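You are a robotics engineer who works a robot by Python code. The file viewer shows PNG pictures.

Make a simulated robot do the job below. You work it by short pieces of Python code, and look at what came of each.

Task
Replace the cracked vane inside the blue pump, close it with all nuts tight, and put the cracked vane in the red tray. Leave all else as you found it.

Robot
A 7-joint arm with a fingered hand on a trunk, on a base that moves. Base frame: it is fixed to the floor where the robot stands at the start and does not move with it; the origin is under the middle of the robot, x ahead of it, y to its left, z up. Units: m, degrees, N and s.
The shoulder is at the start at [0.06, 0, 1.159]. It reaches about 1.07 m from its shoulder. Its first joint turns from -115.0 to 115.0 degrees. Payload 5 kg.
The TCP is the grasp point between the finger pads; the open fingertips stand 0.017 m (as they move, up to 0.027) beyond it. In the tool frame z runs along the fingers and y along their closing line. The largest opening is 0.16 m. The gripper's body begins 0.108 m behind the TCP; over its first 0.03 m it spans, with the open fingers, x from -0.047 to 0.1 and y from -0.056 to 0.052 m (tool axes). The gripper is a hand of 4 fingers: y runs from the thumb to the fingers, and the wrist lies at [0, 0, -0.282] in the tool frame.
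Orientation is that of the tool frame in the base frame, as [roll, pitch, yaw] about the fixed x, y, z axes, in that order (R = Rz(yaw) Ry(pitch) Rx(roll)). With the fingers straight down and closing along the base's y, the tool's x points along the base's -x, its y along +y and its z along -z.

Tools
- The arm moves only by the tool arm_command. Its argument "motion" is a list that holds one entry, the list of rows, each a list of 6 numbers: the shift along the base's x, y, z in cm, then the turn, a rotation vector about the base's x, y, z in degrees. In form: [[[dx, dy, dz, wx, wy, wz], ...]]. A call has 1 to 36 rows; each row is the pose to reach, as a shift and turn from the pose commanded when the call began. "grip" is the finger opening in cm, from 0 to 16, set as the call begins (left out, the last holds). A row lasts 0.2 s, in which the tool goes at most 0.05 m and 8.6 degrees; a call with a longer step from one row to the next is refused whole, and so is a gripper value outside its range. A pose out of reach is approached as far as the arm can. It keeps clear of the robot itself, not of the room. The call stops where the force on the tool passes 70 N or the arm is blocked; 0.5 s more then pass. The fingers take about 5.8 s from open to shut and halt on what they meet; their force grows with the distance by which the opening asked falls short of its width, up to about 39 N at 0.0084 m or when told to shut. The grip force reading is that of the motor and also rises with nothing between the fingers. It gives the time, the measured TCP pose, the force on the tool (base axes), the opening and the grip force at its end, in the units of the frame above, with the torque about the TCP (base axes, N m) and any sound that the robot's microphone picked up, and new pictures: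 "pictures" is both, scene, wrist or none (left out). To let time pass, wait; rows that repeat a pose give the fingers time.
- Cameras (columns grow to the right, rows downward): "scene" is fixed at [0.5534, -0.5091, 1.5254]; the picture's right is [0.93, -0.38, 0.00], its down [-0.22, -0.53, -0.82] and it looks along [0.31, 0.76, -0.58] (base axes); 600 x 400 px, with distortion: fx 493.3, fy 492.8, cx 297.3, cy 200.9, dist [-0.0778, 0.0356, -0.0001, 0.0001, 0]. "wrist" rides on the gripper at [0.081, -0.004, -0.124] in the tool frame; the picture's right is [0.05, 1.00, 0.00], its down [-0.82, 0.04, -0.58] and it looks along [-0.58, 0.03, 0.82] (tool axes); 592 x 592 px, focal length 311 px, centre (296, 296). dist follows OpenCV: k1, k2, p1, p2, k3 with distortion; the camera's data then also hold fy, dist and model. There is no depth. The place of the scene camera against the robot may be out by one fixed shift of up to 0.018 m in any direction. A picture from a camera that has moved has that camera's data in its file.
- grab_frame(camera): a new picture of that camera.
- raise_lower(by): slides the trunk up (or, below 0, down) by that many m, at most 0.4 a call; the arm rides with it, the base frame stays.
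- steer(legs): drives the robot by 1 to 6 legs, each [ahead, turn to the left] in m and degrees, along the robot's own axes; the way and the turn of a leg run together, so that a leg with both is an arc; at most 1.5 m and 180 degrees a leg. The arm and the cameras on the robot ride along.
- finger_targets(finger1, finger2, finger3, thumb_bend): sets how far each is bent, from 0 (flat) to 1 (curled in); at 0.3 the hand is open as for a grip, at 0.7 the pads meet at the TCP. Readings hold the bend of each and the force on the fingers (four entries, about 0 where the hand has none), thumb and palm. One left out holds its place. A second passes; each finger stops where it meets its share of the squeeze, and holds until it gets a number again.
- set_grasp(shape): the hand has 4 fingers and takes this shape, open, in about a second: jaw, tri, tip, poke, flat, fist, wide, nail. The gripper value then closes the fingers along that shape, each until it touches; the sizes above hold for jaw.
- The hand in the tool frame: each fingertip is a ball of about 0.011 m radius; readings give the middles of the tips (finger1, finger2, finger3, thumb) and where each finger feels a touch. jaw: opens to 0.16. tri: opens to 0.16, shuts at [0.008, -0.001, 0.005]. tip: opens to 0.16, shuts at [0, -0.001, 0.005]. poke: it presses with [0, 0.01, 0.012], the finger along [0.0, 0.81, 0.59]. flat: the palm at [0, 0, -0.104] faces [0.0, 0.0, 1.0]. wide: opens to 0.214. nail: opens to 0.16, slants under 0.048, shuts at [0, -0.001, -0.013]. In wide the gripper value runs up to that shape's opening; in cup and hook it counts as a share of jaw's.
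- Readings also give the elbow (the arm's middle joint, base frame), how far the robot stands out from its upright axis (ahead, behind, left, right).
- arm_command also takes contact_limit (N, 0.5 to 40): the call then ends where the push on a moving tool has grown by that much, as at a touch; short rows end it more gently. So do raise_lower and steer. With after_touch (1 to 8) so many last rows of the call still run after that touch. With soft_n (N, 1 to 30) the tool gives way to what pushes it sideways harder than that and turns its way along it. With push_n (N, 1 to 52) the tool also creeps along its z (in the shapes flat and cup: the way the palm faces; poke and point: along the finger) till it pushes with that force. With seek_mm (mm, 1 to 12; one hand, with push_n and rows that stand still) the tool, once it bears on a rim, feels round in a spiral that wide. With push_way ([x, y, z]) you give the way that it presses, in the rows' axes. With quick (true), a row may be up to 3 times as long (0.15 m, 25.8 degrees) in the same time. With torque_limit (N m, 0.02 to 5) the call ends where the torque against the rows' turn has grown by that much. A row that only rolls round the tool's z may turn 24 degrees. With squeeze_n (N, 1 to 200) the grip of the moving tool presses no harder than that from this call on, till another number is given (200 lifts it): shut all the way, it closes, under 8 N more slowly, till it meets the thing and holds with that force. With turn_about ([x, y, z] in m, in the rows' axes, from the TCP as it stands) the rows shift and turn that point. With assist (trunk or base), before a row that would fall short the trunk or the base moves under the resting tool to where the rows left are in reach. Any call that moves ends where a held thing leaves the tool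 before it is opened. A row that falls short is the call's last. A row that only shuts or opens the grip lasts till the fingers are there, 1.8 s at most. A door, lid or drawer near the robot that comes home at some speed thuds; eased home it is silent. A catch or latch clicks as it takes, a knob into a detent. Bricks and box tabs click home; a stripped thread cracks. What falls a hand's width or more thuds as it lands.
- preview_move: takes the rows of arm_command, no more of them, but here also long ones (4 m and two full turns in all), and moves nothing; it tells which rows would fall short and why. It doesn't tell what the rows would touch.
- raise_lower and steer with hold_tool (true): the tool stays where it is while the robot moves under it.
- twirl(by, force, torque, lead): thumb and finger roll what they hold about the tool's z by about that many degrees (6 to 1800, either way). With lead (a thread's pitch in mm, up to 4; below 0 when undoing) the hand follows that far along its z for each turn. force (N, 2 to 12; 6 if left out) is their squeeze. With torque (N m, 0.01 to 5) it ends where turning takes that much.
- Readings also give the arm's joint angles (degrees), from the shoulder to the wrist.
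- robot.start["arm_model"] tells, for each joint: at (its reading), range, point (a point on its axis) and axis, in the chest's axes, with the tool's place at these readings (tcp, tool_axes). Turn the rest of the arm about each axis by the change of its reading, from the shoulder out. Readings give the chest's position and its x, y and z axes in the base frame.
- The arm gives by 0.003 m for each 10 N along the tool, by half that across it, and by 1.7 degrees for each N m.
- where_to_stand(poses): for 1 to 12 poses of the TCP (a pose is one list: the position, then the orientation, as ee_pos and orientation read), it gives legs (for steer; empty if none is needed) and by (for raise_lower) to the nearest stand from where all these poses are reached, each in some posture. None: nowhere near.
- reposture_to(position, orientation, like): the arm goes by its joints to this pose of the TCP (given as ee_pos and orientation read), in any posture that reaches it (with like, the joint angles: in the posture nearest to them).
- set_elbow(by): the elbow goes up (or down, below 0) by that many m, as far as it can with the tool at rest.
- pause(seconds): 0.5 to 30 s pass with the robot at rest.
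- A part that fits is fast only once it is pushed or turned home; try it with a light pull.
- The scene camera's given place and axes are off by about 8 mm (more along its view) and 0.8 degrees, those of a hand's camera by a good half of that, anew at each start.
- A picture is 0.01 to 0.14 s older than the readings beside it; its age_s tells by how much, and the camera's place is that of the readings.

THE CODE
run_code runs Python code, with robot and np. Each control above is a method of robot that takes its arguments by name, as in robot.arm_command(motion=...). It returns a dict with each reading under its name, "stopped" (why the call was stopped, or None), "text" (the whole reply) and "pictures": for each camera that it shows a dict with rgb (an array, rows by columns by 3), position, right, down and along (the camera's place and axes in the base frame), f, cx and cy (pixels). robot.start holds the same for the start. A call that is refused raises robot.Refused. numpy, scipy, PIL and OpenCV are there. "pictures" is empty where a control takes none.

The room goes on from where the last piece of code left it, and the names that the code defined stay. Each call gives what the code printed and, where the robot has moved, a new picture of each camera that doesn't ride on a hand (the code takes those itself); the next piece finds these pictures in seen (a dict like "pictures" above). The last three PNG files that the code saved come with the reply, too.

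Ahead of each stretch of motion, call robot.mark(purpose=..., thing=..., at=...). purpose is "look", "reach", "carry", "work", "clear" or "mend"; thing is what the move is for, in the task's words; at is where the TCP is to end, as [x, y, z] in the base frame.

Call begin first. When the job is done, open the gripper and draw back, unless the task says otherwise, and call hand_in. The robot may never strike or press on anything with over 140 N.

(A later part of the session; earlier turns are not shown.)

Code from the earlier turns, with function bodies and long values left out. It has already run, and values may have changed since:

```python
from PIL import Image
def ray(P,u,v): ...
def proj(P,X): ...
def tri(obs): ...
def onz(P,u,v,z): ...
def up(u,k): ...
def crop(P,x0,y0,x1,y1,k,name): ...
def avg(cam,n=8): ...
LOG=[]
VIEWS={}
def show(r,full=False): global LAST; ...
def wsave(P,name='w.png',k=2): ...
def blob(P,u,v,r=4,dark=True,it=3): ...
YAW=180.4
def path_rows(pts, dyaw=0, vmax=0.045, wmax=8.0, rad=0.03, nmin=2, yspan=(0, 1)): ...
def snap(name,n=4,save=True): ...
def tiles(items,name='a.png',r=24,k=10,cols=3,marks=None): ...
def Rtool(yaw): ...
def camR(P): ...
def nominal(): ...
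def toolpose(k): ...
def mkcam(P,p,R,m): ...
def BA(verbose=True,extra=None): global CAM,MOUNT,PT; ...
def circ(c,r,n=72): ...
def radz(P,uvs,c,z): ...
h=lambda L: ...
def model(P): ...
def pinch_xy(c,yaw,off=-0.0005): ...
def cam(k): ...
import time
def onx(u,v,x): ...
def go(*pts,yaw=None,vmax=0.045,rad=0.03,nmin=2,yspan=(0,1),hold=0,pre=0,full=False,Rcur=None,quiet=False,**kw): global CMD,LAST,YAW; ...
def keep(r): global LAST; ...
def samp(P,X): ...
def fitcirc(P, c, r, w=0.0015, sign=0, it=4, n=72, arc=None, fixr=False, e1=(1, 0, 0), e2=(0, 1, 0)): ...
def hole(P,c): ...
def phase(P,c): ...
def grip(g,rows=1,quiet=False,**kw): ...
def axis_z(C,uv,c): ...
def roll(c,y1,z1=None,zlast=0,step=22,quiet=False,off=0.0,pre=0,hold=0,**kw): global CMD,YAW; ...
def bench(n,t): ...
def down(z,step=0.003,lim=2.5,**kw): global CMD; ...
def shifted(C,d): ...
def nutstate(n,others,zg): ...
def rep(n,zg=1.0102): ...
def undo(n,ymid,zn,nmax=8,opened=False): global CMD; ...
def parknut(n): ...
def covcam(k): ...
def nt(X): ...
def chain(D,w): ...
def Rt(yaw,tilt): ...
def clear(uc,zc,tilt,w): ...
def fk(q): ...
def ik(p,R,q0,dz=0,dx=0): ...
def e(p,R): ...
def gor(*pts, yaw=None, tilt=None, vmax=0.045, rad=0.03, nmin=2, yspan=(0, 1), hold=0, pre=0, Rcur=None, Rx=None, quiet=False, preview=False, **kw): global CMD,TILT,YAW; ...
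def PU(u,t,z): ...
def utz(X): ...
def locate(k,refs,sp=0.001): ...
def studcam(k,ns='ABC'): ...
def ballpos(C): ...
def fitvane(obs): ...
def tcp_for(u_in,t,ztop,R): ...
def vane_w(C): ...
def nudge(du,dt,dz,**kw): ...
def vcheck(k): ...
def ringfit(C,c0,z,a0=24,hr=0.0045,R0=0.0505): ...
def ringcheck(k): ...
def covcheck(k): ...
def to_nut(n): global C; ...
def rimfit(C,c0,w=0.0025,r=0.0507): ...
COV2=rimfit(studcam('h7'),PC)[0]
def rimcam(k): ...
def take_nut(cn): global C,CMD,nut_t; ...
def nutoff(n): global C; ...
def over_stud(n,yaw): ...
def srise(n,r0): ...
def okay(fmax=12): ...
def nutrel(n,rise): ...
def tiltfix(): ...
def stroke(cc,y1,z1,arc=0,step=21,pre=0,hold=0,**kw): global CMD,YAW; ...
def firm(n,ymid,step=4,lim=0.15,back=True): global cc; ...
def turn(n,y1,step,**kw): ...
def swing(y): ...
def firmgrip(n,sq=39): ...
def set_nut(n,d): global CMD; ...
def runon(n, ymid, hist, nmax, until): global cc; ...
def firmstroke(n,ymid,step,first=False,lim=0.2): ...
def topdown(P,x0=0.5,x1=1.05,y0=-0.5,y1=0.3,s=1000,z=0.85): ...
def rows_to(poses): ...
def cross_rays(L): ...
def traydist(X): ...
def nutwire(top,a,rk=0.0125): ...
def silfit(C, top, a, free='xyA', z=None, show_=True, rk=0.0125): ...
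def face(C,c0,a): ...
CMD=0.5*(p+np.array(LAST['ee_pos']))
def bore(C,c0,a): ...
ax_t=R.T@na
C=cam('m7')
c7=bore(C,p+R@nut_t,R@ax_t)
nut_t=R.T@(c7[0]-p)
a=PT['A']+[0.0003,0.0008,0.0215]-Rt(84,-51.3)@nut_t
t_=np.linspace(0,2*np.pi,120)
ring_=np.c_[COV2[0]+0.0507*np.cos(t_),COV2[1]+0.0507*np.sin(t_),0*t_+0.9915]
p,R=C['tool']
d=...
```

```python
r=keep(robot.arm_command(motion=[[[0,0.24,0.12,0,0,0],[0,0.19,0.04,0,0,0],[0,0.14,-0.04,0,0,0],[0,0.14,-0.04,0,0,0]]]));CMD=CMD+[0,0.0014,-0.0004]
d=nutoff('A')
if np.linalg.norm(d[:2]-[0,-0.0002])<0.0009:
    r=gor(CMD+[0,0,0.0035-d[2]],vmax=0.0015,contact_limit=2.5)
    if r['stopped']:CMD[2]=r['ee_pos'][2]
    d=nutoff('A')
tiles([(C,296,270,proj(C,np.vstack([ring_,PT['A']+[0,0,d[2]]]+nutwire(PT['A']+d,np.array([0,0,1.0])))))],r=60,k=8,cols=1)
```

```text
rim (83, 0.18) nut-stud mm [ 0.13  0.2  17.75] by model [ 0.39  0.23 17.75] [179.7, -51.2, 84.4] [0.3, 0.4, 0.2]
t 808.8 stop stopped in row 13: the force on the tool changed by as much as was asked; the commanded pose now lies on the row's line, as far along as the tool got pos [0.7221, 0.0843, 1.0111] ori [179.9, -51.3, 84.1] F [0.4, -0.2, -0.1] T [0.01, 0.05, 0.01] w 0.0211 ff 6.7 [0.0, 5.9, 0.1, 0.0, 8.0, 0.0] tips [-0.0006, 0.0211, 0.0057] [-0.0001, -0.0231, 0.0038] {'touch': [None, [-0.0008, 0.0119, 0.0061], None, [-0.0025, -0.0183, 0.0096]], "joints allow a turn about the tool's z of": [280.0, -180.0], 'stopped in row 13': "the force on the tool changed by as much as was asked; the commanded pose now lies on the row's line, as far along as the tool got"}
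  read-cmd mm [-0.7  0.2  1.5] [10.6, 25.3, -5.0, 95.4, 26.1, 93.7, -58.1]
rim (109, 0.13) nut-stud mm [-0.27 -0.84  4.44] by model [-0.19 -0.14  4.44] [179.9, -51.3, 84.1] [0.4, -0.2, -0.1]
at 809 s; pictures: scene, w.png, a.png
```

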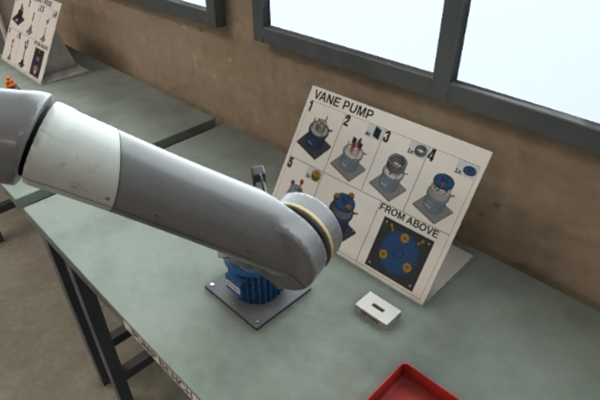

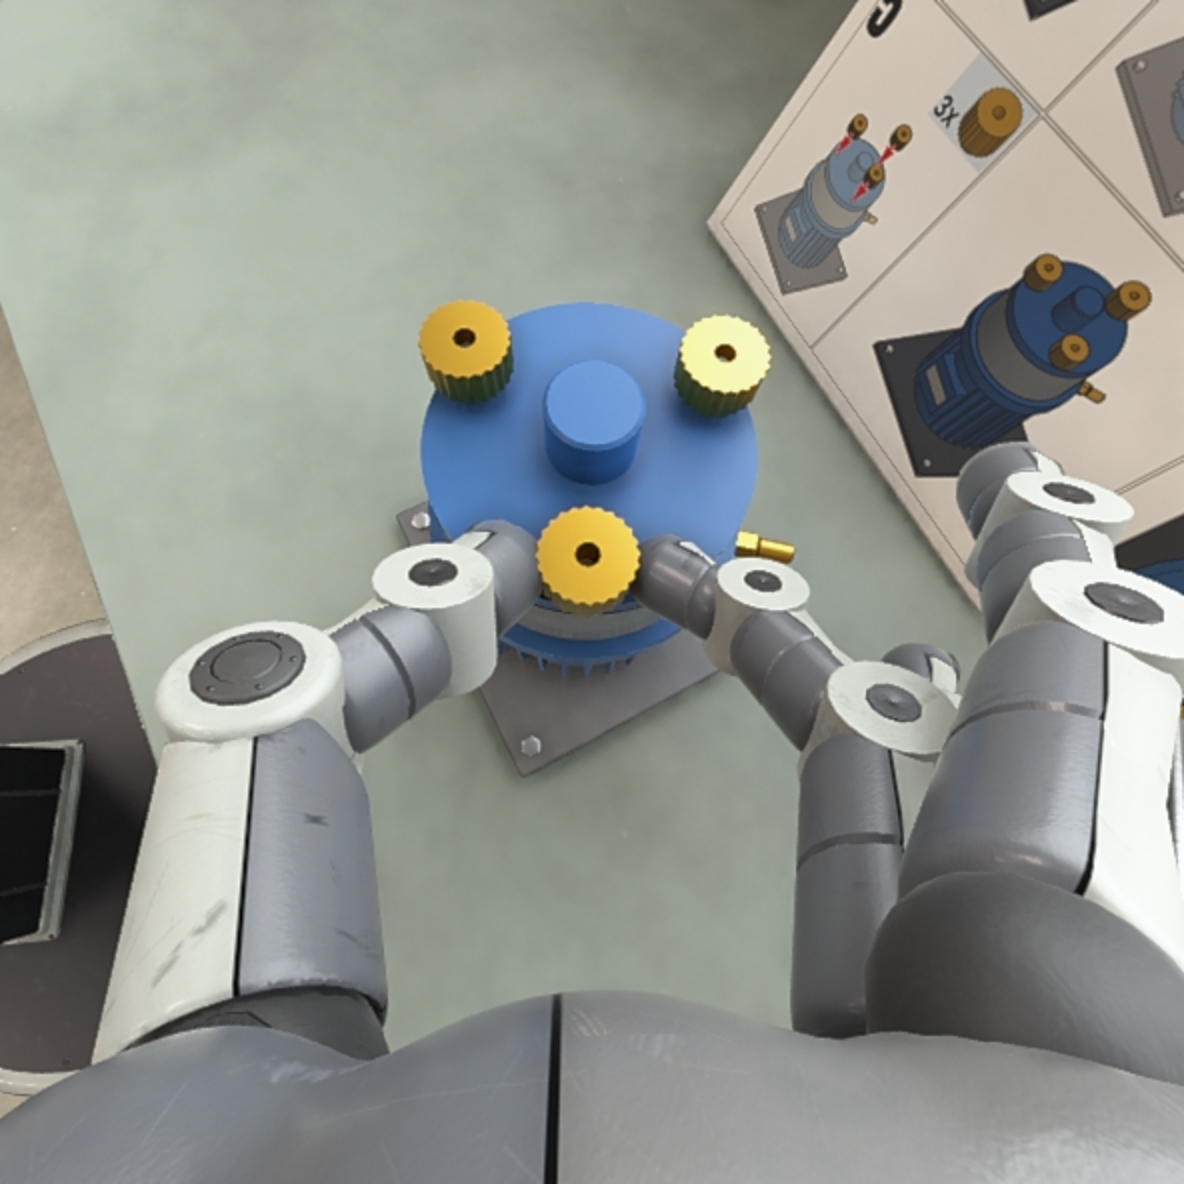

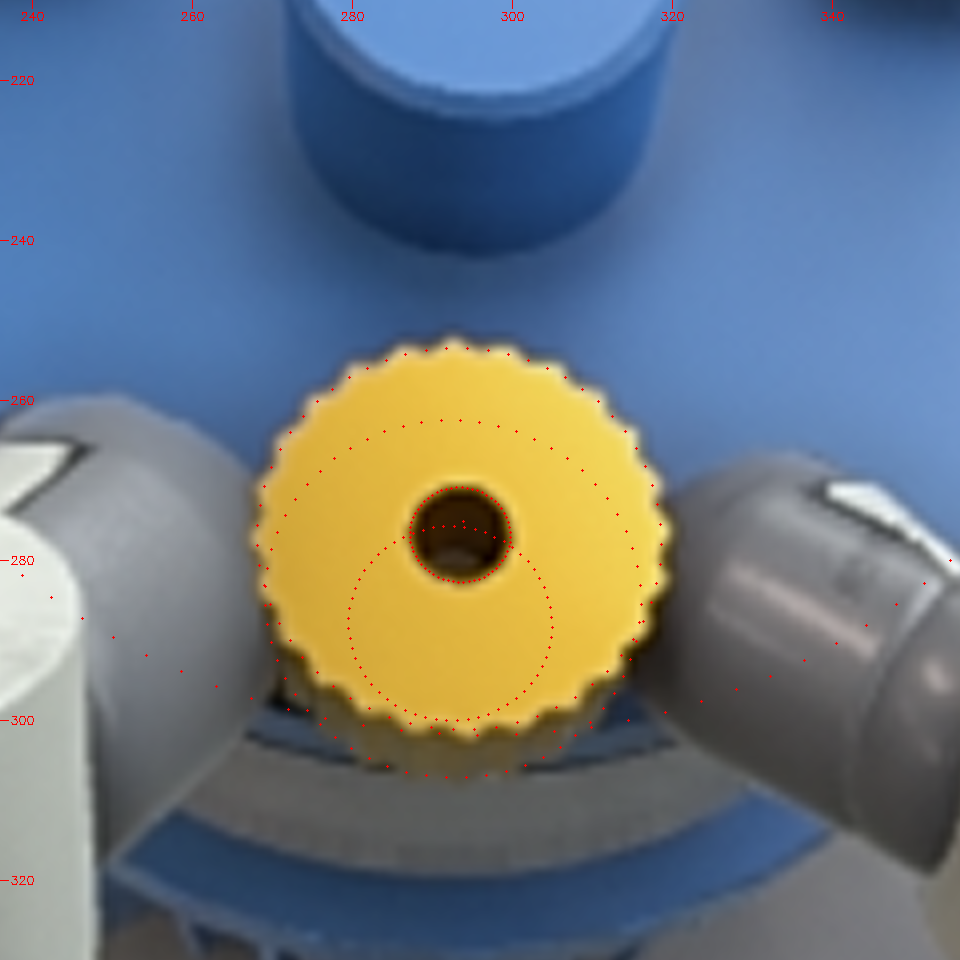

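```python
CMD=0.5*(C['tool'][0]+np.array(LAST['ee_pos']));print(CMD)
cc=PT['A'][:2]+[0.0003,0.0014]
robot.mark(purpose='mend',thing='nut',at=[*cc,1.016])
grip(3.3,quiet=True)
assert LAST['gripper_width']>0.029
gor(CMD+[0,0.001,0.0035],[*cc,1.0163],yaw=123,tilt=0,rad=0.002,yspan=(0.15,1.0),hold=1)
time.sleep(0.5);d,ph=nutrel('A',0.0045);print(np.round(d*1e3,1),ph,srise('A',0.0045));wsave(VIEWS['tmp'])
Sx=avg('scene',6);crop(Sx,210,190,310,280,8,'a.png')
```

```text
[0.7223 0.0824 1.0113]
t 813.2 stop None pos [0.7247, 0.0919, 1.0175] ori [179.9, -0.1, 123.3] F [1.0, 0.4, 0.8] T [0.0, 0.04, -0.03] w 0.033 ff 0.0 [0.0, 0.0, 0.0, 0.1, 0.1, 0.0] tips [-0.0003, 0.0267, 0.006] [0.0003, -0.0294, 0.0043] {"joints allow a turn about the tool's z of": [310.0, -130.0]}
  read-cmd mm [1.1 1.7 1.2] [-11.9, 22.6, -4.4, 82.5, -24.4, 89.3, -51.8]
[-1.6 -2.3 -3.2] 13.2 (np.float64(0.0041513657625936555), np.float64(-0.01999999999998181))
at 813 s; pictures: scene, w.png, a.png
```

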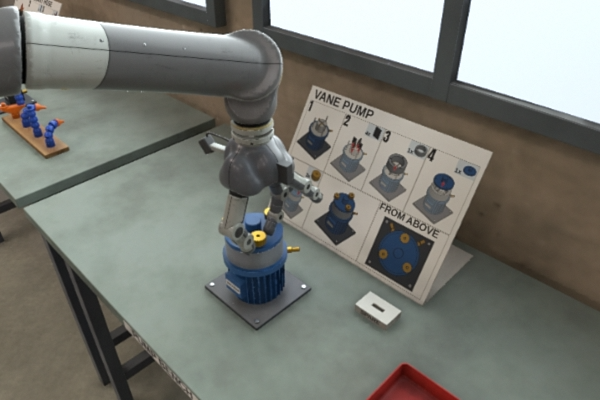

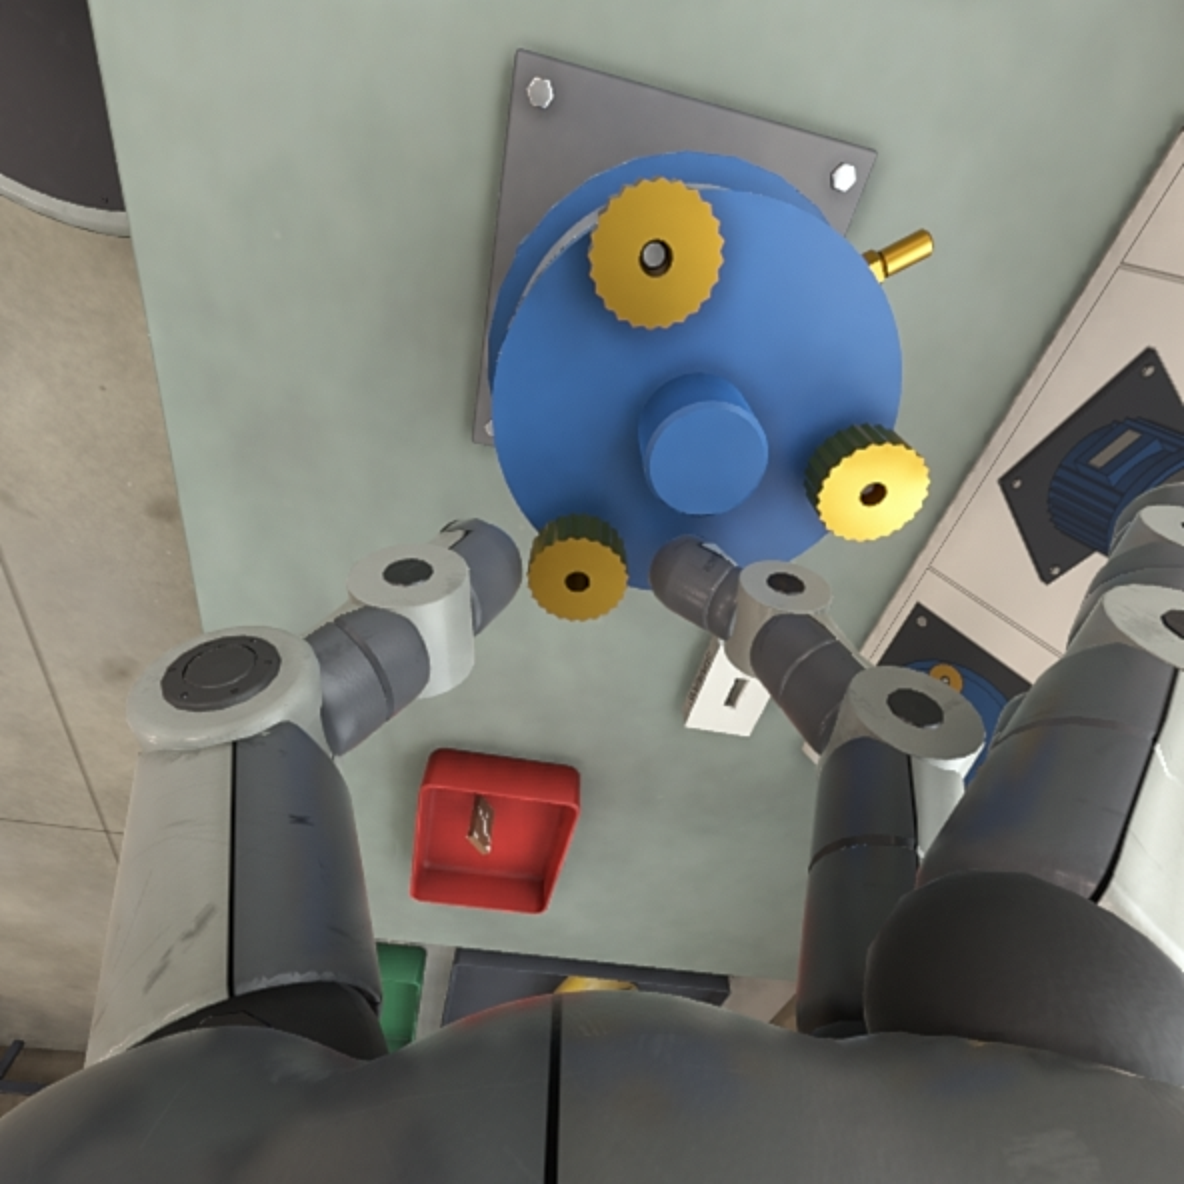

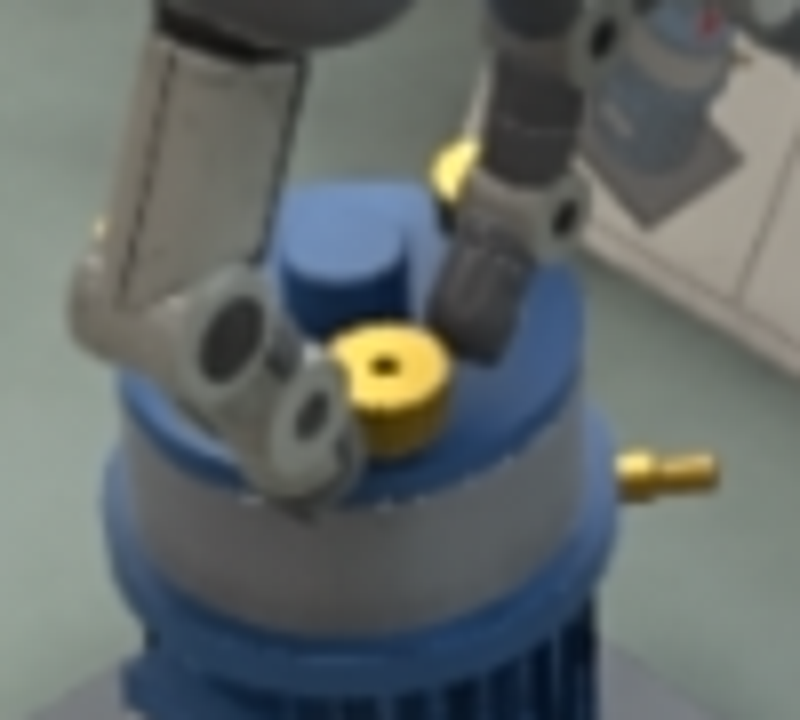

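```python
robot.mark(purpose='work',thing='nut',at=[*cc,1.013])
cc=CMD[:2]+0.4*d[:2];dzc=[0.0]
gor(np.r_[cc,CMD[2]-0.0008],nmin=1,hold=5,grip=2.0,squeeze_n=8)
d,ph0=nutrel('A',0.0042);print(np.round(d*1e3,1),ph0)
assert okay() and LAST['finger_force']>4 and LAST['gripper_width']>0.019
show(stroke(cc,43,CMD[2]-0.0008,step=12,torque_limit=0.2))
d1,ph1=nutrel('A',0.004);hist=[srise('A',0.004)[0]];print(np.round(d1*1e3,1),ph1,'slip',(ph1-ph0+80+7.5)%15-7.5,hist)
if okay(): print(runon('A',84,hist,4,0.00015))
```

```text
t 814.9 stop None pos [0.7247, 0.0909, 1.0161] ori [179.9, -0.1, 123.2] F [-1.4, -0.9, 0.1] T [0.01, -0.02, -0.02] w 0.0231 ff 7.7 [0.0, 5.5, 0.0, 0.0, 6.6, 0.0] tips [-0.0007, 0.0204, 0.0055] [0.0004, -0.0243, 0.0036] {'mean force': [-0.67, -0.19, -0.05], 'touch': [None, [0.0014, 0.0123, 0.0049], None, [-0.0005, -0.0136, 0.0044]], "joints allow a turn about the tool's z of": [310.0, -130.0]}
  read-cmd mm [1.8 1.7 0.6] [-11.8, 22.5, -4.4, 82.8, -24.3, 89.0, -51.8]
[-0.5 -1.3 -2.4] 13.3
t 816.8 stop None pos [0.7236, 0.0897, 1.0162] ori [180.0, 0.2, 42.6] F [0.0, -3.4, 0.7] T [-0.03, 0.0, 0.03] w 0.0226 ff 7.4 [0.1, 7.3, 0.0, 0.0, 5.5, 0.0] tips [-0.0007, 0.0204, 0.0055] [0.0005, -0.0232, 0.004] {'touch': [None, [-0.0007, 0.0117, 0.0063], None, [0.0, -0.0127, 0.0031]], "joints allow a turn about the tool's z of": [230.0, -210.0]}
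[-1.3 -0.5 -2.2] 9.9 slip 1.5999999999999943 [np.float64(0.003981922262079663)]
0 821.6 rise 3.71 3.73 -0.17 nut-tool [-0.3 -1.2 -1.4] ph 9.8 4.0 slip 0.2 [0.6, -2.2, -0.2] -0.01 [0.0, 7.1, 0.0, 0.0, 5.0, 0.0] 0.1 0.4
1 826.5 rise 3.54 3.52 -0.19 nut-tool [ 0.1 -2.2 -1.9] ph 4.1 0.3 slip 2.2 [3.4, 0.2, 0.4] 0.04 [0.1, 6.8, 0.0, 0.1, 4.7, 0.1] 0.1 0.7
2 831.3 rise 3.24 3.28 -0.12 nut-tool [ 0.7 -1.4 -1.5] ph 0.6 11.1 slip 1.5 [3.8, 1.2, 0.8] 0.05 [0.0, 6.4, 0.0, 0.1, 5.1, 0.1] 0.1 -0.2
3 836.2 rise 3.01 3.05 -0.09 nut-tool [ 0.1 -0.7 -1.9] ph 10.9 4.7 slip -0.2 [-1.2, -0.9, -0.1] 0.02 [0.0, 5.5, 0.0, 0.0, 6.1, 0.1] 0.1 1.0
0.003050772198101812
at 836 s; pictures: scene
```

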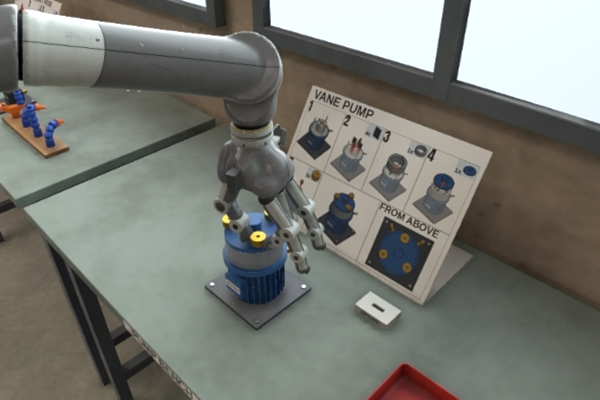

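```python
print(runon('A',84,hist,13,0.00015),len(hist))
```

```text
0 840.8 rise 2.8 2.82 -0.07 nut-tool [-0.8  0.3 -1.5] ph 5.0 1.9 slip 2.9 [-2.6, 0.5, 2.1] 0.01 [0.0, 6.0, 0.0, 0.0, 8.5, 0.1] 0.1 0.6
1 845.5 rise 2.65 2.61 -0.1 nut-tool [-0.2 -0.7 -1.1] ph 1.9 12.4 slip 1.5 [-1.6, 0.8, -0.2] 0.05 [0.1, 5.8, 0.0, 0.0, 6.4, 0.1] 0.1 0.5
2 850.2 rise 2.33 2.38 -0.08 nut-tool [-0.  -0.6 -0.9] ph 11.9 5.6 slip -0.3 [-0.2, 0.6, 0.5] 0.04 [0.0, 6.2, 0.0, 0.0, 6.5, 0.1] 0.1 -1.0
3 854.9 rise 2.01 2.14 -0.11 nut-tool [ 0.6 -1.  -1.6] ph 5.7 3.7 slip 4.0 [0.0, 0.6, 0.3] 0.0 [0.0, 6.1, 0.0, 0.1, 6.5, 0.0] 0.0 -0.4
4 859.5 rise 1.89 1.92 -0.08 nut-tool [-0.1  0.6 -1.6] ph 3.7 14.0 slip 1.3 [-2.4, 0.9, -0.3] 0.01 [0.0, 5.6, 0.1, 0.0, 7.5, 0.1] 0.1 0.5
5 864.2 rise 1.59 1.68 -0.12 nut-tool [ 0.1 -0.1 -1.9] ph 14.0 7.7 slip -0.3 [-0.5, 0.1, 0.2] 0.04 [0.0, 6.4, 0.1, 0.0, 7.0, 0.0] 0.1 -0.0
6 869.5 rise 1.4 1.45 -0.09 nut-tool [ 0.   0.  -0.9] ph 7.8 6.2 slip 4.4 [-0.9, 0.2, -1.9] -0.01 [0.0, 5.2, 0.1, 0.0, 5.7, 0.1] 0.2 -1.0
7 874.1 rise 1.12 1.2 0.0 nut-tool [-0.4  0.7 -3.5] ph 6.2 0.7 slip 0.5 [-2.5, -0.2, 0.9] 0.03 [0.1, 5.8, 0.0, 0.0, 8.1, 0.0] 0.1 1.6
8 879.5 rise 0.97 0.98 -0.03 nut-tool [ 0.1 -0.3 -2.2] ph 0.8 10.6 slip 0.8 [0.1, 1.7, 0.6] 0.04 [0.0, 6.7, 0.0, 0.0, 7.7, 0.0] 0.1 0.4
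9 884.6 rise 0.8 0.76 -0.09 nut-tool [-0.1  0.3 -2. ] ph 10.5 8.8 slip 4.3 [0.9, 0.8, 0.6] 0.02 [0.1, 5.6, 0.1, 0.0, 6.3, 0.1] 0.1 -1.3
10 890.0 rise 0.51 0.53 -0.05 nut-tool [ 0.6 -0.2 -3.1] ph 9.0 3.1 slip 0.1 [-1.9, 2.3, 0.7] 0.05 [0.0, 6.2, 0.0, 0.0, 8.5, 0.0] 0.1 0.7
11 894.7 rise 0.23 0.29 -0.04 nut-tool [-0.6  0.9 -1.9] ph 3.0 14.2 slip 2.2 [-1.3, -1.0, -0.5] 0.04 [0.0, 6.7, 0.0, 0.0, 7.4, 0.1] 0.1 -0.3
12 899.5 rise -0.0 0.05 -0.04 nut-tool [-0.2 -0.6 -2.3] ph 14.1 10.0 slip 1.9 [0.1, 0.0, 0.2] 0.01 [0.0, 6.1, 0.1, 0.1, 6.3, 0.0] 0.0 -0.3
5.366774694340478e-05 18
at 899 s; pictures: scene
```

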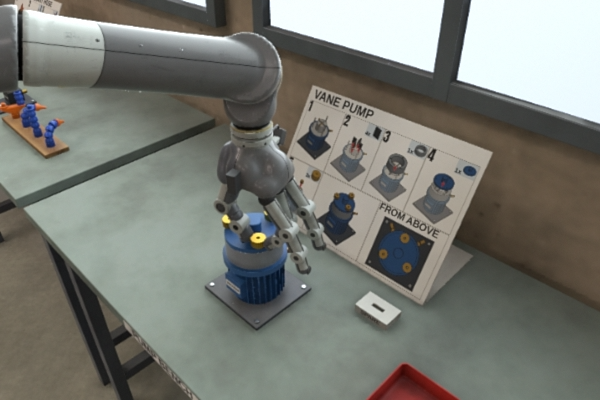

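```python
res=firmstroke('A',84,4,True);print(res,srise('A',0.0))
if res is False and okay():
    res=firmstroke('A',84,3);print(res,srise('A',0.0))
print(LAST['text'][:700])
```

```text
grip 38.9 [0.0, 34.3, 0.1, 0.0, 35.0, 0.0] [ 0.9 -0.1 -2.3] 8.3 [None, [-0.0009, 0.0137, 0.0053], None, [0.0012, -0.0118, 0.0032]] [0.7225, 0.0896, 1.0123] [-0.8, -0.5, 0.9]
yaw 45 [-179.9, -0.1, 45.2] ph 5.5 [-0.  -0.4 -2.2] T [-0.03, 0.0, 0.17] [-2.7, 1.9, 1.2] [0.1, 35.6, 0.0, 0.0, 41.5, 0.1] []
False (np.float64(-0.00025416525077098855), np.float64(-0.01999999999998181))
grip 38.7 [0.0, 33.0, 0.0, 0.1, 35.1, 0.1] [ 0.4 -0.5 -3.1] 10.2 [None, [0.001, 0.0134, 0.005], None, [-0.0009, -0.0129, 0.0028]] [0.7233, 0.0888, 1.0131] [-1.7, -1.6, -0.2]
t 922.9 stop stopped in row 23: the torque grew by the amount asked; the commanded pose is now the measured one pos [0.723, 0.0892, 1.0127] ori [179.8, -0.2, 60.3] F [-0.9, -0.6, 0.1] T [-0.01, -0.05, 0.15] w 0.0235 ff 39.1 [0.0, 34.3, 0.1, 0.0, 34.8, 0.0] tips [-0.0001, 0.02, 0.0055] [0.0004, -0.0206, 0.0026] {'touch': [None, [0.0003, 0.0125, 0.0056], None, [-0.0015, -0.0118, 0.0026]], "joints allow a turn about the tool's z of": [250.0, -190.0], 'stopped in row 23': 'the torque grew by the amount asked; the commanded pose is now the measured one'}
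yaw 60.3 [179.8, -0.2, 60.3] ph 11.8 [-0.1 -0.7 -2.5] T [-0.01, -0.05, 0.15] [-0.9, -0.6, 0.1] [0.0, 34.3, 0.1, 0.0, 34.8, 0.0] []
True (np.float64(-0.0004024283137208071), np.float64(0.009999999999990905))
t: 922.9
ee_pos: [0.723, 0.0892, 1.0127]
orientation: [179.8, -0.2, 60.3]
wrist_force: [-0.9, -0.6, 0.1]
wrist_torque: [-0.01, -0.05, 0.15]
gripper_width: 0.0235
finger_force: 39.1
shape: tip
bend: [0.28, 0.66, 0.26, 0.65]
finger forces: [0.0, 34.3, 0.1, 0.0, 34.8, 0.0]
fingertips: [[0.0294, 0.0946, 0.0041], [-0.0001, 0.02, 0.0055], [-0.0299, 0.0957, 0.0036], [0.0004, -0.0206, 0.0026]]
touch: [-, [0.0003, 0.0125, 0.0056], -, [-0.0015, -0.0118, 0.0026]]
joint angles: [-18.8, 22.5, -13.8, 84.0, -20.2, 87.7, 9.0]
elbow: [0.3347, 0.0512, 1.3639]
joints allow a turn about the tool's z of: [250.0, -190.0]
trunk travel left (down, up): [-0.63, 0.36]
robot x, y, heading: [0.0952, 0.001, 0.2]
stands
at 923 s; pictures: scene
```

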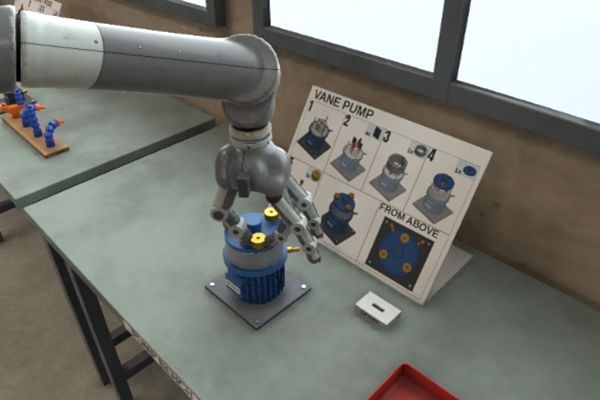

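```python
r=turn('A',YAW-9,2.5,torque_limit=0.4)
if not r['stopped'] and LAST['wrist_torque'][2]<0.33 and okay(): r=turn('A',43,2.5,torque_limit=0.4)
print(srise('A',0.0),srise('C',0.0))
for l in LOG:
    if l['finger_force']>20 and l['t']>500: print(l['t'],l['ee_pos'],l['orientation'][2],l['wrist_torque'][2],l['finger_force'],(l['stopped'] or '')[:40])
```

```text
yaw 51.3 [179.8, -0.2, 51.4] ph 5.3 [-0.  -0.5 -2.1] T [-0.03, -0.08, 0.25] [0.0, -1.1, 0.7] [0.0, 34.2, 0.0, 0.1, 35.0, 0.0] []
yaw 43 [179.6, -0.2, 43.1] ph 13.9 [-0.3 -0.6 -2.1] T [-0.06, -0.09, 0.33] [0.8, 0.0, 0.2] [0.1, 35.5, 0.0, 0.1, 35.1, 0.1] []
(np.float64(-0.0004447891888492751), np.float64(-0.029999999999972715)) (np.float64(-0.003948504845410005), np.float64(-3.730000000000018))
599.1 [0.766, 0.1506, 1.0133] 63.9 0.01 28.1 
602.9 [0.7659, 0.1505, 1.0133] -16.0 0.08 27.6 
611.7 [0.7648, 0.1498, 1.012] 63.9 -0.01 29.9 
619.3 [0.7651, 0.1501, 1.0121] -14.0 0.08 29.8 
620.0 [0.7653, 0.1501, 1.0121] -18.2 0.09 29.8 
626.8 [0.7663, 0.1491, 1.012] 63.7 0.01 29.9 
629.7 [0.766, 0.1495, 1.012] 47.5 0.08 29.9 stopped in row 8: the torque grew by the
629.7 [0.766, 0.1495, 1.012] 47.5 0.08 29.9 stopped in row 8: the torque grew by the
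630.4 [0.766, 0.1496, 1.0119] 43.7 0.19 30.0 
631.0 [0.766, 0.1489, 1.0124] 39.6 0.22 29.9 
632.2 [0.7641, 0.1492, 1.0137] 29.9 0.17 29.6 
637.1 [0.7661, 0.1489, 1.0117] 29.4 0.06 39.1 
638.2 [0.7658, 0.1494, 1.0116] 21.9 0.19 39.0 
638.7 [0.7657, 0.1494, 1.0116] 21.7 0.21 39.0 
639.2 [0.7658, 0.1494, 1.0116] 21.7 0.22 38.9 
640.0 [0.7664, 0.1497, 1.0112] 15.6 0.1 38.7 
640.8 [0.7668, 0.1498, 1.0114] 6.8 0.19 39.1 
738.8 [0.6932, 0.1562, 1.0118] -176.1 0.02 39.2 
742.4 [0.6915, 0.1566, 1.0113] 104.7 0.03 38.8 
749.0 [0.6943, 0.1578, 1.0116] -176.2 0.03 38.8 
753.5 [0.6941, 0.1554, 1.011] 105.3 0.04 38.7 
760.0 [0.6948, 0.1572, 1.0131] -176.0 -0.08 39.1 
766.9 [0.6921, 0.1571, 1.012] 123.8 0.11 38.8 stopped in row 22: the torque grew by th
766.9 [0.6921, 0.1571, 1.012] 123.8 0.11 38.8 stopped in row 22: the torque grew by th
768.3 [0.692, 0.1571, 1.0121] 113.9 0.29 38.9 
769.3 [0.6917, 0.1569, 1.0119] 105.0 0.31 38.6 
769.3 [0.6917, 0.1569, 1.0119] 105.0 0.31 38.6 
904.9 [0.7225, 0.0896, 1.0123] 124.2 -0.01 38.9 
909.2 [0.7215, 0.0902, 1.0122] 45.2 0.17 39.7 
915.7 [0.7233, 0.0888, 1.0131] 124.0 -0.01 38.7 
922.9 [0.723, 0.0892, 1.0127] 60.3 0.15 39.1 stopped in row 23: the torque grew by th
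922.9 [0.723, 0.0892, 1.0127] 60.3 0.15 39.1 stopped in row 23: the torque grew by th
924.0 [0.7234, 0.0907, 1.0116] 51.4 0.25 39.0 
925.3 [0.7233, 0.0907, 1.0114] 43.1 0.33 39.0
at 925 s; pictures: scene
```

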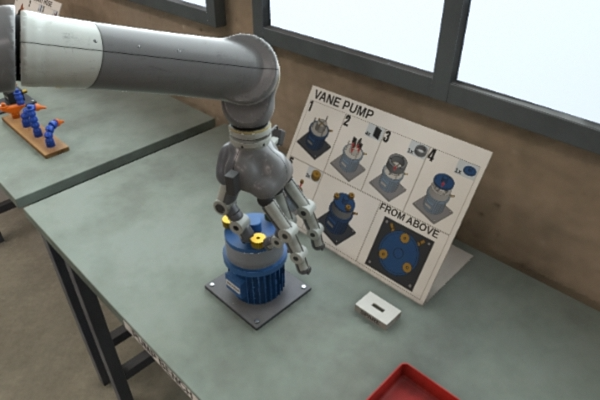

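```python
robot.mark(purpose='clear',thing='nut',at=[*CMD[:2],1.045])
grip(3.4,quiet=True);show(LAST)
assert LAST['gripper_width']>0.03 and okay()
cc=PT['C'][:2]+[0.0001,0.001]
robot.mark(purpose='reach',thing='nut',at=[*cc,1.013])
gor([*CMD[:2],1.052],[*cc,1.052],[*cc,1.0152],yaw=46,rad=0.014,vmax=0.025,hold=1)
time.sleep(0.4);d,ph=nutrel('C',-0.0002);print(np.round(d*1e3,1),ph);wsave(VIEWS['tmp'])
```

```text
t 926.8 stop None pos [0.7233, 0.0908, 1.0114] ori [179.6, -0.2, 42.7] F [-0.5, 0.7, 0.5] T [-0.03, -0.01, 0.0] w 0.0321 ff 0.1 [0.0, 0.0, 0.0, 0.0, 0.3, 0.0] tips [0.0008, 0.0251, 0.0059] [0.0001, -0.0263, 0.0029] {'mean force': [-0.07, -0.19, 0.44], "joints allow a turn about the tool's z of": [230.0, -210.0]}
t 928.8 stop None pos [0.7666, 0.1523, 1.014] ori [-180.0, -0.1, 45.6] F [-0.1, -0.4, 0.3] T [0.0, 0.04, -0.01] w 0.0326 ff 0.0 [0.0, 0.0, 0.1, 0.0, 0.0, 0.0] tips [-0.0005, 0.0274, 0.0057] [0.0, -0.0285, 0.0042] {"joints allow a turn about the tool's z of": [220.0, -210.0]}
  read-cmd mm [-0.3  2.6 -1.2] [-22.7, 31.7, -14.5, 69.9, -20.9, 94.8, 25.1]
[-0.6 -2.8 -4. ] 7.1
at 929 s; pictures: scene, w.png
```

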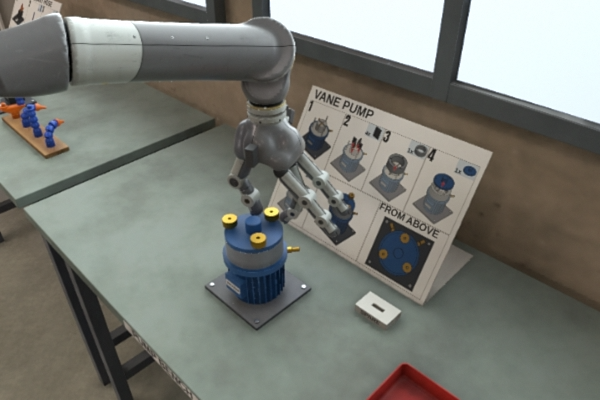

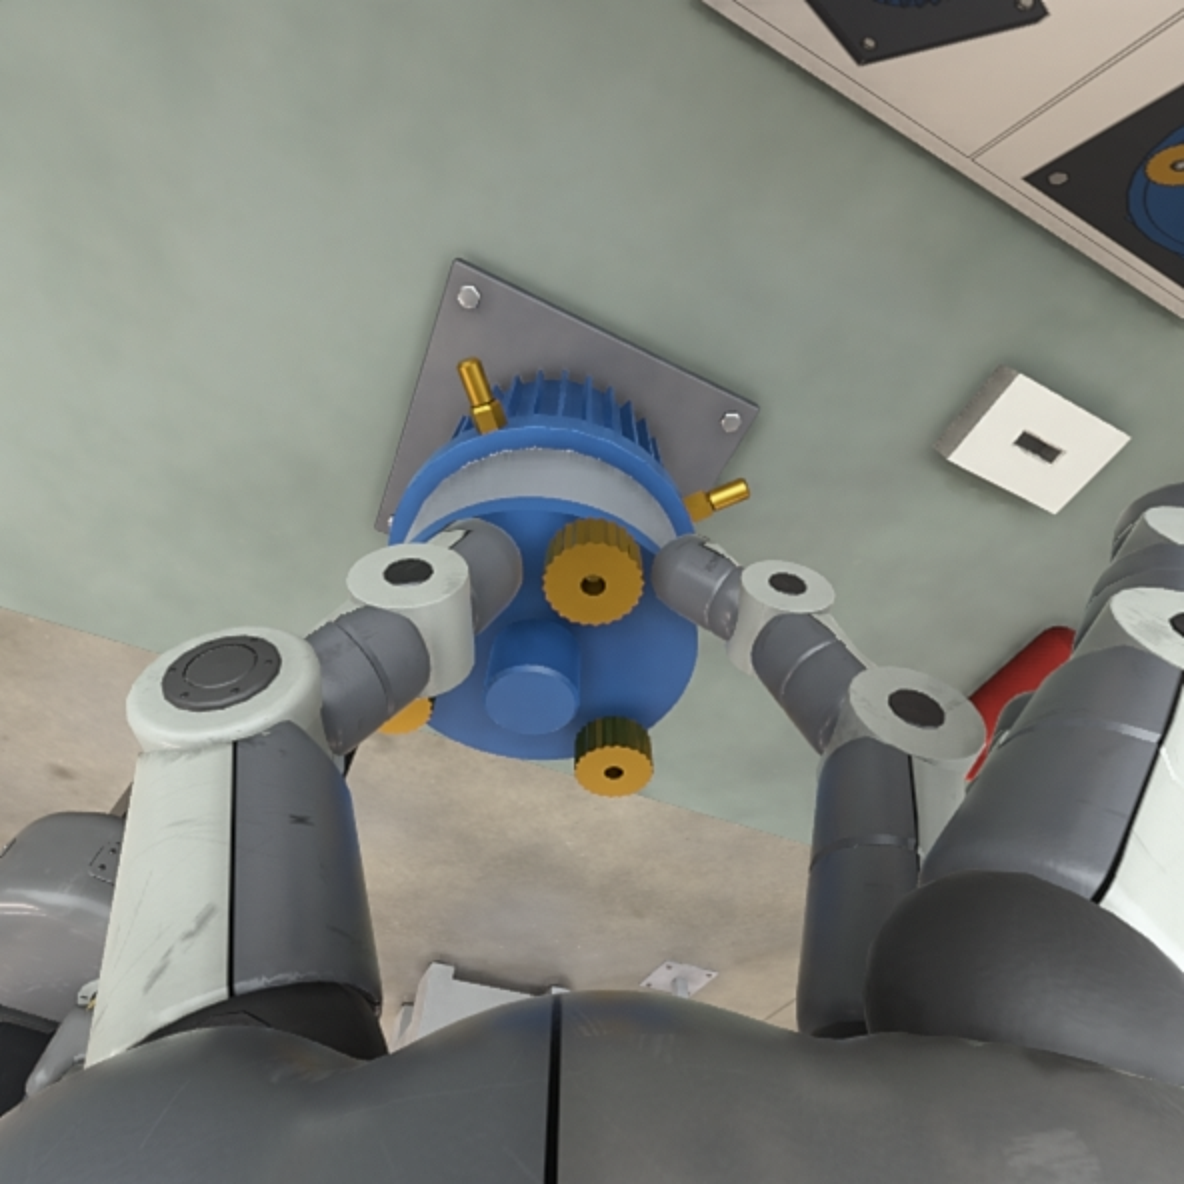

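```python
robot.mark(purpose='work',thing='nut',at=[*cc,1.013])
if firmgrip('C'):
    print(LAST['wrist_torque'])
    r=turn('C',YAW-10,2.5,torque_limit=0.4)
    if not r['stopped'] and LAST['wrist_torque'][2]<0.28 and okay(): r=turn('C',YAW-10,2.5,torque_limit=0.4)
print([srise(n,-0.0002) for n in 'ABC'])
```

```text
grip 39.0 [0.0, 35.8, 0.1, 0.0, 38.3, 0.0] [ 0.7 -0.7 -2. ] 9.0 [None, [0.001, 0.014, 0.0064], None, [-0.0013, -0.0121, 0.0041]] [0.7665, 0.1501, 1.0119] [-0.7, 0.7, -0.2]
[-0.05, -0.07, -0.05]
yaw 36 [179.6, -0.2, 36.2] ph 5.0 [ 0.8 -0.4 -1.4] T [-0.02, -0.04, 0.25] [-2.0, 1.5, 0.3] [0.0, 34.9, 0.0, 0.0, 38.4, 0.0] []
yaw 26 [179.4, -0.1, 26.2] ph 10.9 [ 0.1 -1.  -2.5] T [-0.03, -0.1, 0.25] [1.2, 1.3, 1.3] [0.0, 35.7, 0.0, 0.1, 36.9, 0.0] []
[(np.float64(-0.0003600674385922789), np.float64(-0.11000000000001364)), (np.float64(-0.0002814979668391803), np.float64(0.04999999999998295)), (np.float64(-0.00034903910235667765), np.float64(-0.19999999999998863))]
at 934 s; pictures: scene
```

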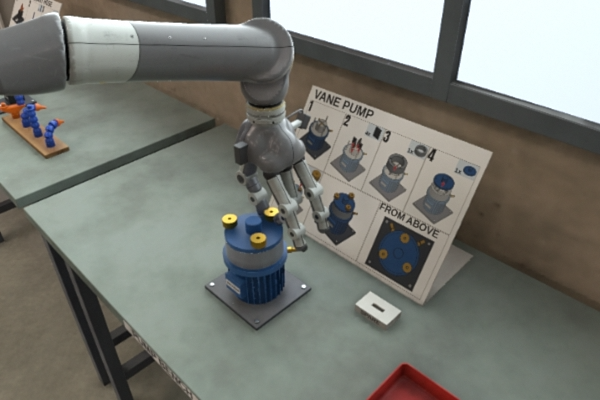

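```python
for i in range(3):
    r=turn('C',YAW-10,2.5,torque_limit=0.25)
    dd,_=nutrel('C',0.0);lat=(C['tool'][1].T@dd)[0]
    print('   tips',LAST['fingertips'][1],LAST['fingertips'][3],LAST['gripper_width'],LAST.get('touch'),round(srise('C',-0.0003)[0]*1e3,2))
    if r['stopped'] or LAST['wrist_torque'][2]>0.38 or not okay() or LAST['gripper_width']<0.021: break
```

```text
yaw 16 [179.4, -0.3, 16.4] ph 2.4 [-0.  -0.9 -2.4] T [-0.05, -0.05, 0.29] [-0.1, 2.3, -0.7] [0.0, 35.3, 0.0, 0.1, 37.7, 0.0] []
   tips [0.0009, 0.0204, 0.0052] [0.0, -0.021, 0.0031] 0.0205 [None, [0.0004, 0.0138, 0.0059], None, [-0.0001, -0.0127, 0.0029]] -1.57
at 935 s; pictures: scene
```

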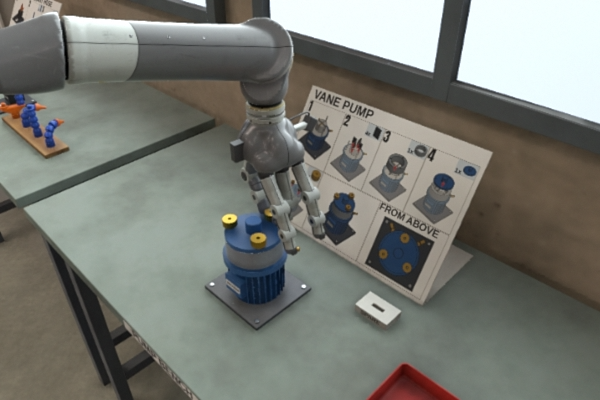

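```python
cnt={}
for l in LOG:
    if l['t']<360 and l['ee_pos'][2]>1.0 and l['ee_pos'][2]<1.025:
        n=min('ABC',key=lambda n:np.linalg.norm(np.array(l['ee_pos'][:2])-PT[n][:2]));cnt[n]=cnt.get(n,0)+1
        if cnt[n]<=16: print(n,l['t'],l['orientation'][2],'Tz',l['wrist_torque'][2],'F',l['wrist_force'],'ff',l['finger_force'],(l['stopped'] or '')[:90],[ (k,v) for k,v in l.items() if 'roll' in k or 'sound' in k or 'stroke' in k])
print(sorted({k for l in LOG for k in l}))
```

```text
A 7.5 83.5 Tz -0.02 F [0.6, 0.3, 5.2] ff 0.1  []
A 8.2 83.5 Tz -0.01 F [-0.6, 0.5, 2.5] ff 0.1  []
A 48.9 40.9 Tz 0.0 F [-0.2, 0.0, -0.1] ff 0.1  []
A 50.2 40.9 Tz 0.0 F [0.0, 0.5, 1.7] ff 15.2  []
A 52.2 126.3 Tz -0.02 F [4.2, -1.6, 0.5] ff 15.3  []
A 54.0 126.5 Tz 0.04 F [0.0, -0.1, 0.0] ff 0.1  []
A 55.2 40.5 Tz 0.03 F [-0.3, -0.4, 0.4] ff 0.1  []
A 56.3 40.9 Tz 0.03 F [-1.4, 1.5, -0.9] ff 8.1  []
A 57.6 124.5 Tz -0.03 F [4.1, -2.3, 0.1] ff 7.9  []
A 59.3 124.5 Tz -0.02 F [0.1, -0.9, -0.2] ff 0.0  []
A 60.6 40.7 Tz 0.02 F [-0.3, -1.3, -0.2] ff 0.0  []
A 61.9 41.1 Tz -0.01 F [0.0, -1.9, 0.3] ff 7.4  []
A 63.2 124.4 Tz -0.01 F [5.1, -1.0, -0.2] ff 8.5  []
A 65.0 124.3 Tz 0.0 F [0.3, 0.6, 0.0] ff 0.1  []
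A 66.5 40.6 Tz -0.02 F [-0.1, -0.7, 0.3] ff 0.1  []
A 67.5 40.9 Tz -0.01 F [-1.4, -1.3, 0.1] ff 7.9  []
B 144.5 102.0 Tz -0.03 F [0.3, 1.0, -0.2] ff 0.1  []
B 145.1 102.0 Tz 0.0 F [-0.4, -0.1, 0.6] ff 0.0  []
B 146.4 102.0 Tz 0.03 F [0.4, 0.2, -0.6] ff 7.7  []
B 148.2 163.1 Tz -0.11 F [-5.1, 1.7, -1.7] ff 0.0 stopped in row 7: the held thing left the tool; the commanded pose is now the measured one []
B 151.5 145.0 Tz -0.01 F [0.3, -0.6, 0.3] ff 0.0  []
B 152.4 144.6 Tz 0.01 F [-0.9, 0.1, 0.6] ff 0.0  []
B 155.4 144.5 Tz 0.05 F [-0.9, -0.3, -0.3] ff 30.1  []
B 156.5 154.6 Tz -0.03 F [0.1, 1.8, 0.1] ff 30.1  []
B 157.4 -174.4 Tz -0.05 F [0.3, 2.9, 0.1] ff 30.3  []
B 159.4 -174.7 Tz 0.01 F [0.0, 0.1, 0.6] ff 0.1  []
B 160.7 102.3 Tz 0.01 F [0.4, 0.4, 0.4] ff 0.1  []
B 161.6 102.7 Tz -0.02 F [1.3, 0.2, -0.3] ff 7.6  []
B 162.9 -174.2 Tz -0.03 F [2.0, 1.1, 0.6] ff 7.8  []
B 165.1 102.5 Tz -0.02 F [0.8, 0.1, -0.5] ff 0.0  []
B 166.2 102.6 Tz -0.01 F [-0.2, -0.4, -0.1] ff 8.0  []
B 167.5 -174.0 Tz -0.03 F [0.0, 1.8, 0.5] ff 7.6  []
C 258.4 162.3 Tz 0.02 F [0.7, 0.1, 0.8] ff 0.1  []
C 260.2 162.3 Tz -0.04 F [0.5, -1.9, -0.3] ff 30.1  []
C 261.3 172.3 Tz -0.12 F [-2.2, 2.4, 0.1] ff 29.8  []
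C 263.2 -114.3 Tz -0.02 F [0.1, 2.1, -0.2] ff 30.0  []
C 264.7 -114.4 Tz -0.01 F [-0.1, 0.2, -1.2] ff 0.0  []
C 266.0 162.1 Tz 0.0 F [-0.6, 0.2, 3.5] ff 0.1  []
C 267.1 162.6 Tz 0.0 F [1.0, -0.8, 3.3] ff 7.8  []
C 268.5 -113.9 Tz -0.01 F [0.4, 5.3, 1.0] ff 7.8  []
C 271.3 162.0 Tz -0.01 F [-0.4, -0.9, -0.1] ff 0.1  []
C 272.6 162.3 Tz -0.01 F [0.8, 1.9, 0.4] ff 8.1  []
C 273.9 -114.0 Tz -0.02 F [-0.8, 2.7, 0.5] ff 8.0  []
C 276.2 162.2 Tz 0.0 F [0.0, 0.5, 0.8] ff 0.0  []
C 277.7 162.7 Tz 0.02 F [1.0, 2.8, -0.5] ff 8.1  []
C 278.9 -114.4 Tz -0.03 F [1.5, 4.8, 0.0] ff 7.6  []
C 281.8 164.4 Tz 1.46 F [39.3, -14.0, -2.8] ff 0.0  []
C 286.9 164.8 Tz 1.42 F [38.4, -16.5, -3.6] ff 8.2  []
['bend', 'chest axes', 'chest position', 'ee_pos', 'elbow', 'finger forces', 'finger_force', 'fingers rolled', 'fingertips', 'gripper_width', 'joint angles', "joints allow a turn about the tool's z of", 'mean force', 'orientation', 'robot x, y, heading', 'shape', 'stands out', 'stopped', 'stopped in row 10', 'stopped in row 12', 'stopped in row 13', 'stopped in row 17', 'stopped in row 22', 'stopped in row 23', 'stopped in row 5', 'stopped in row 6', 'stopped in row 7', 'stopped in row 8', 'stopped in row 9', 'strokes', 't', 'text', 'touch', 'trunk travel left (down, up)', 'wrist_force', 'wrist_torque']
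at 935 s; pictures: none, as the robot has not moved
```

```python
print([ (l['t'],[s for s in l['text'].splitlines() if any(w in s.lower() for w in ('sound','heard','crack','thud','click'))]) for l in LOG if any(w in l['text'].lower() for w in ('sound','heard','crack','thud','click'))])
end=[0.55,0.08,1.16]
robot.mark(purpose='clear',thing='nut',at=end)
grip(3.4,quiet=True);show(LAST)
assert LAST['gripper_width']>0.03 and okay()
gor([*CMD[:2],1.10],end,rad=0.045,hold=1,grip=9.0)
time.sleep(0.5)
print([np.round(np.array(srise(n,-0.0002))*[1e3,1],2) for n in 'ABC'])
Sx=avg('scene',10);S0=CAM['S']
im=np.hstack([S0['rgb'][170:400,190:470],Sx['rgb'][170:400,190:470]]);Image.fromarray(im).resize((560*3,230*3),Image.BICUBIC).save('a.png')
im=np.hstack([S0['rgb'][195:295,205:305],Sx['rgb'][195:295,205:305]]);Image.fromarray(im).resize((1600,800),Image.BICUBIC).save('b.png')
```

```text
[]
t 936.1 stop None pos [0.7675, 0.1503, 1.0154] ori [179.4, -0.3, 15.9] F [0.5, 0.1, -0.2] T [0.03, 0.0, 0.0] w 0.0352 ff 0.2 [0.0, 0.0, 0.1, 0.0, 0.0, 0.0] tips [0.0004, 0.0274, 0.0065] [-0.0006, -0.0299, 0.0042] {'mean force': [-0.3, 0.73, -1.29], "joints allow a turn about the tool's z of": [190.0, -240.0]}
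t 938.7 stop None pos [0.5508, 0.0844, 1.1588] ori [179.8, -0.2, 15.9] F [-0.5, 0.7, 0.3] T [0.02, 0.0, 0.02] w 0.0885 ff 0.1 [0.1, 0.1, 0.0, 0.0, 0.0, 0.1] tips [-0.0007, 0.0551, 0.0059] [-0.0001, -0.0572, 0.0048] {"joints allow a turn about the tool's z of": [120.0, -230.0]}
  read-cmd mm [ 0.8  4.4 -1.2] [-33.1, -5.2, -19.6, 96.1, -36.2, 107.4, 53.9]
[array([-0.11, -0.1 ]), array([-0.09,  0.01]), array([-0.24, -0.05])]
at 939 s; pictures: scene, a.png, b.png
```

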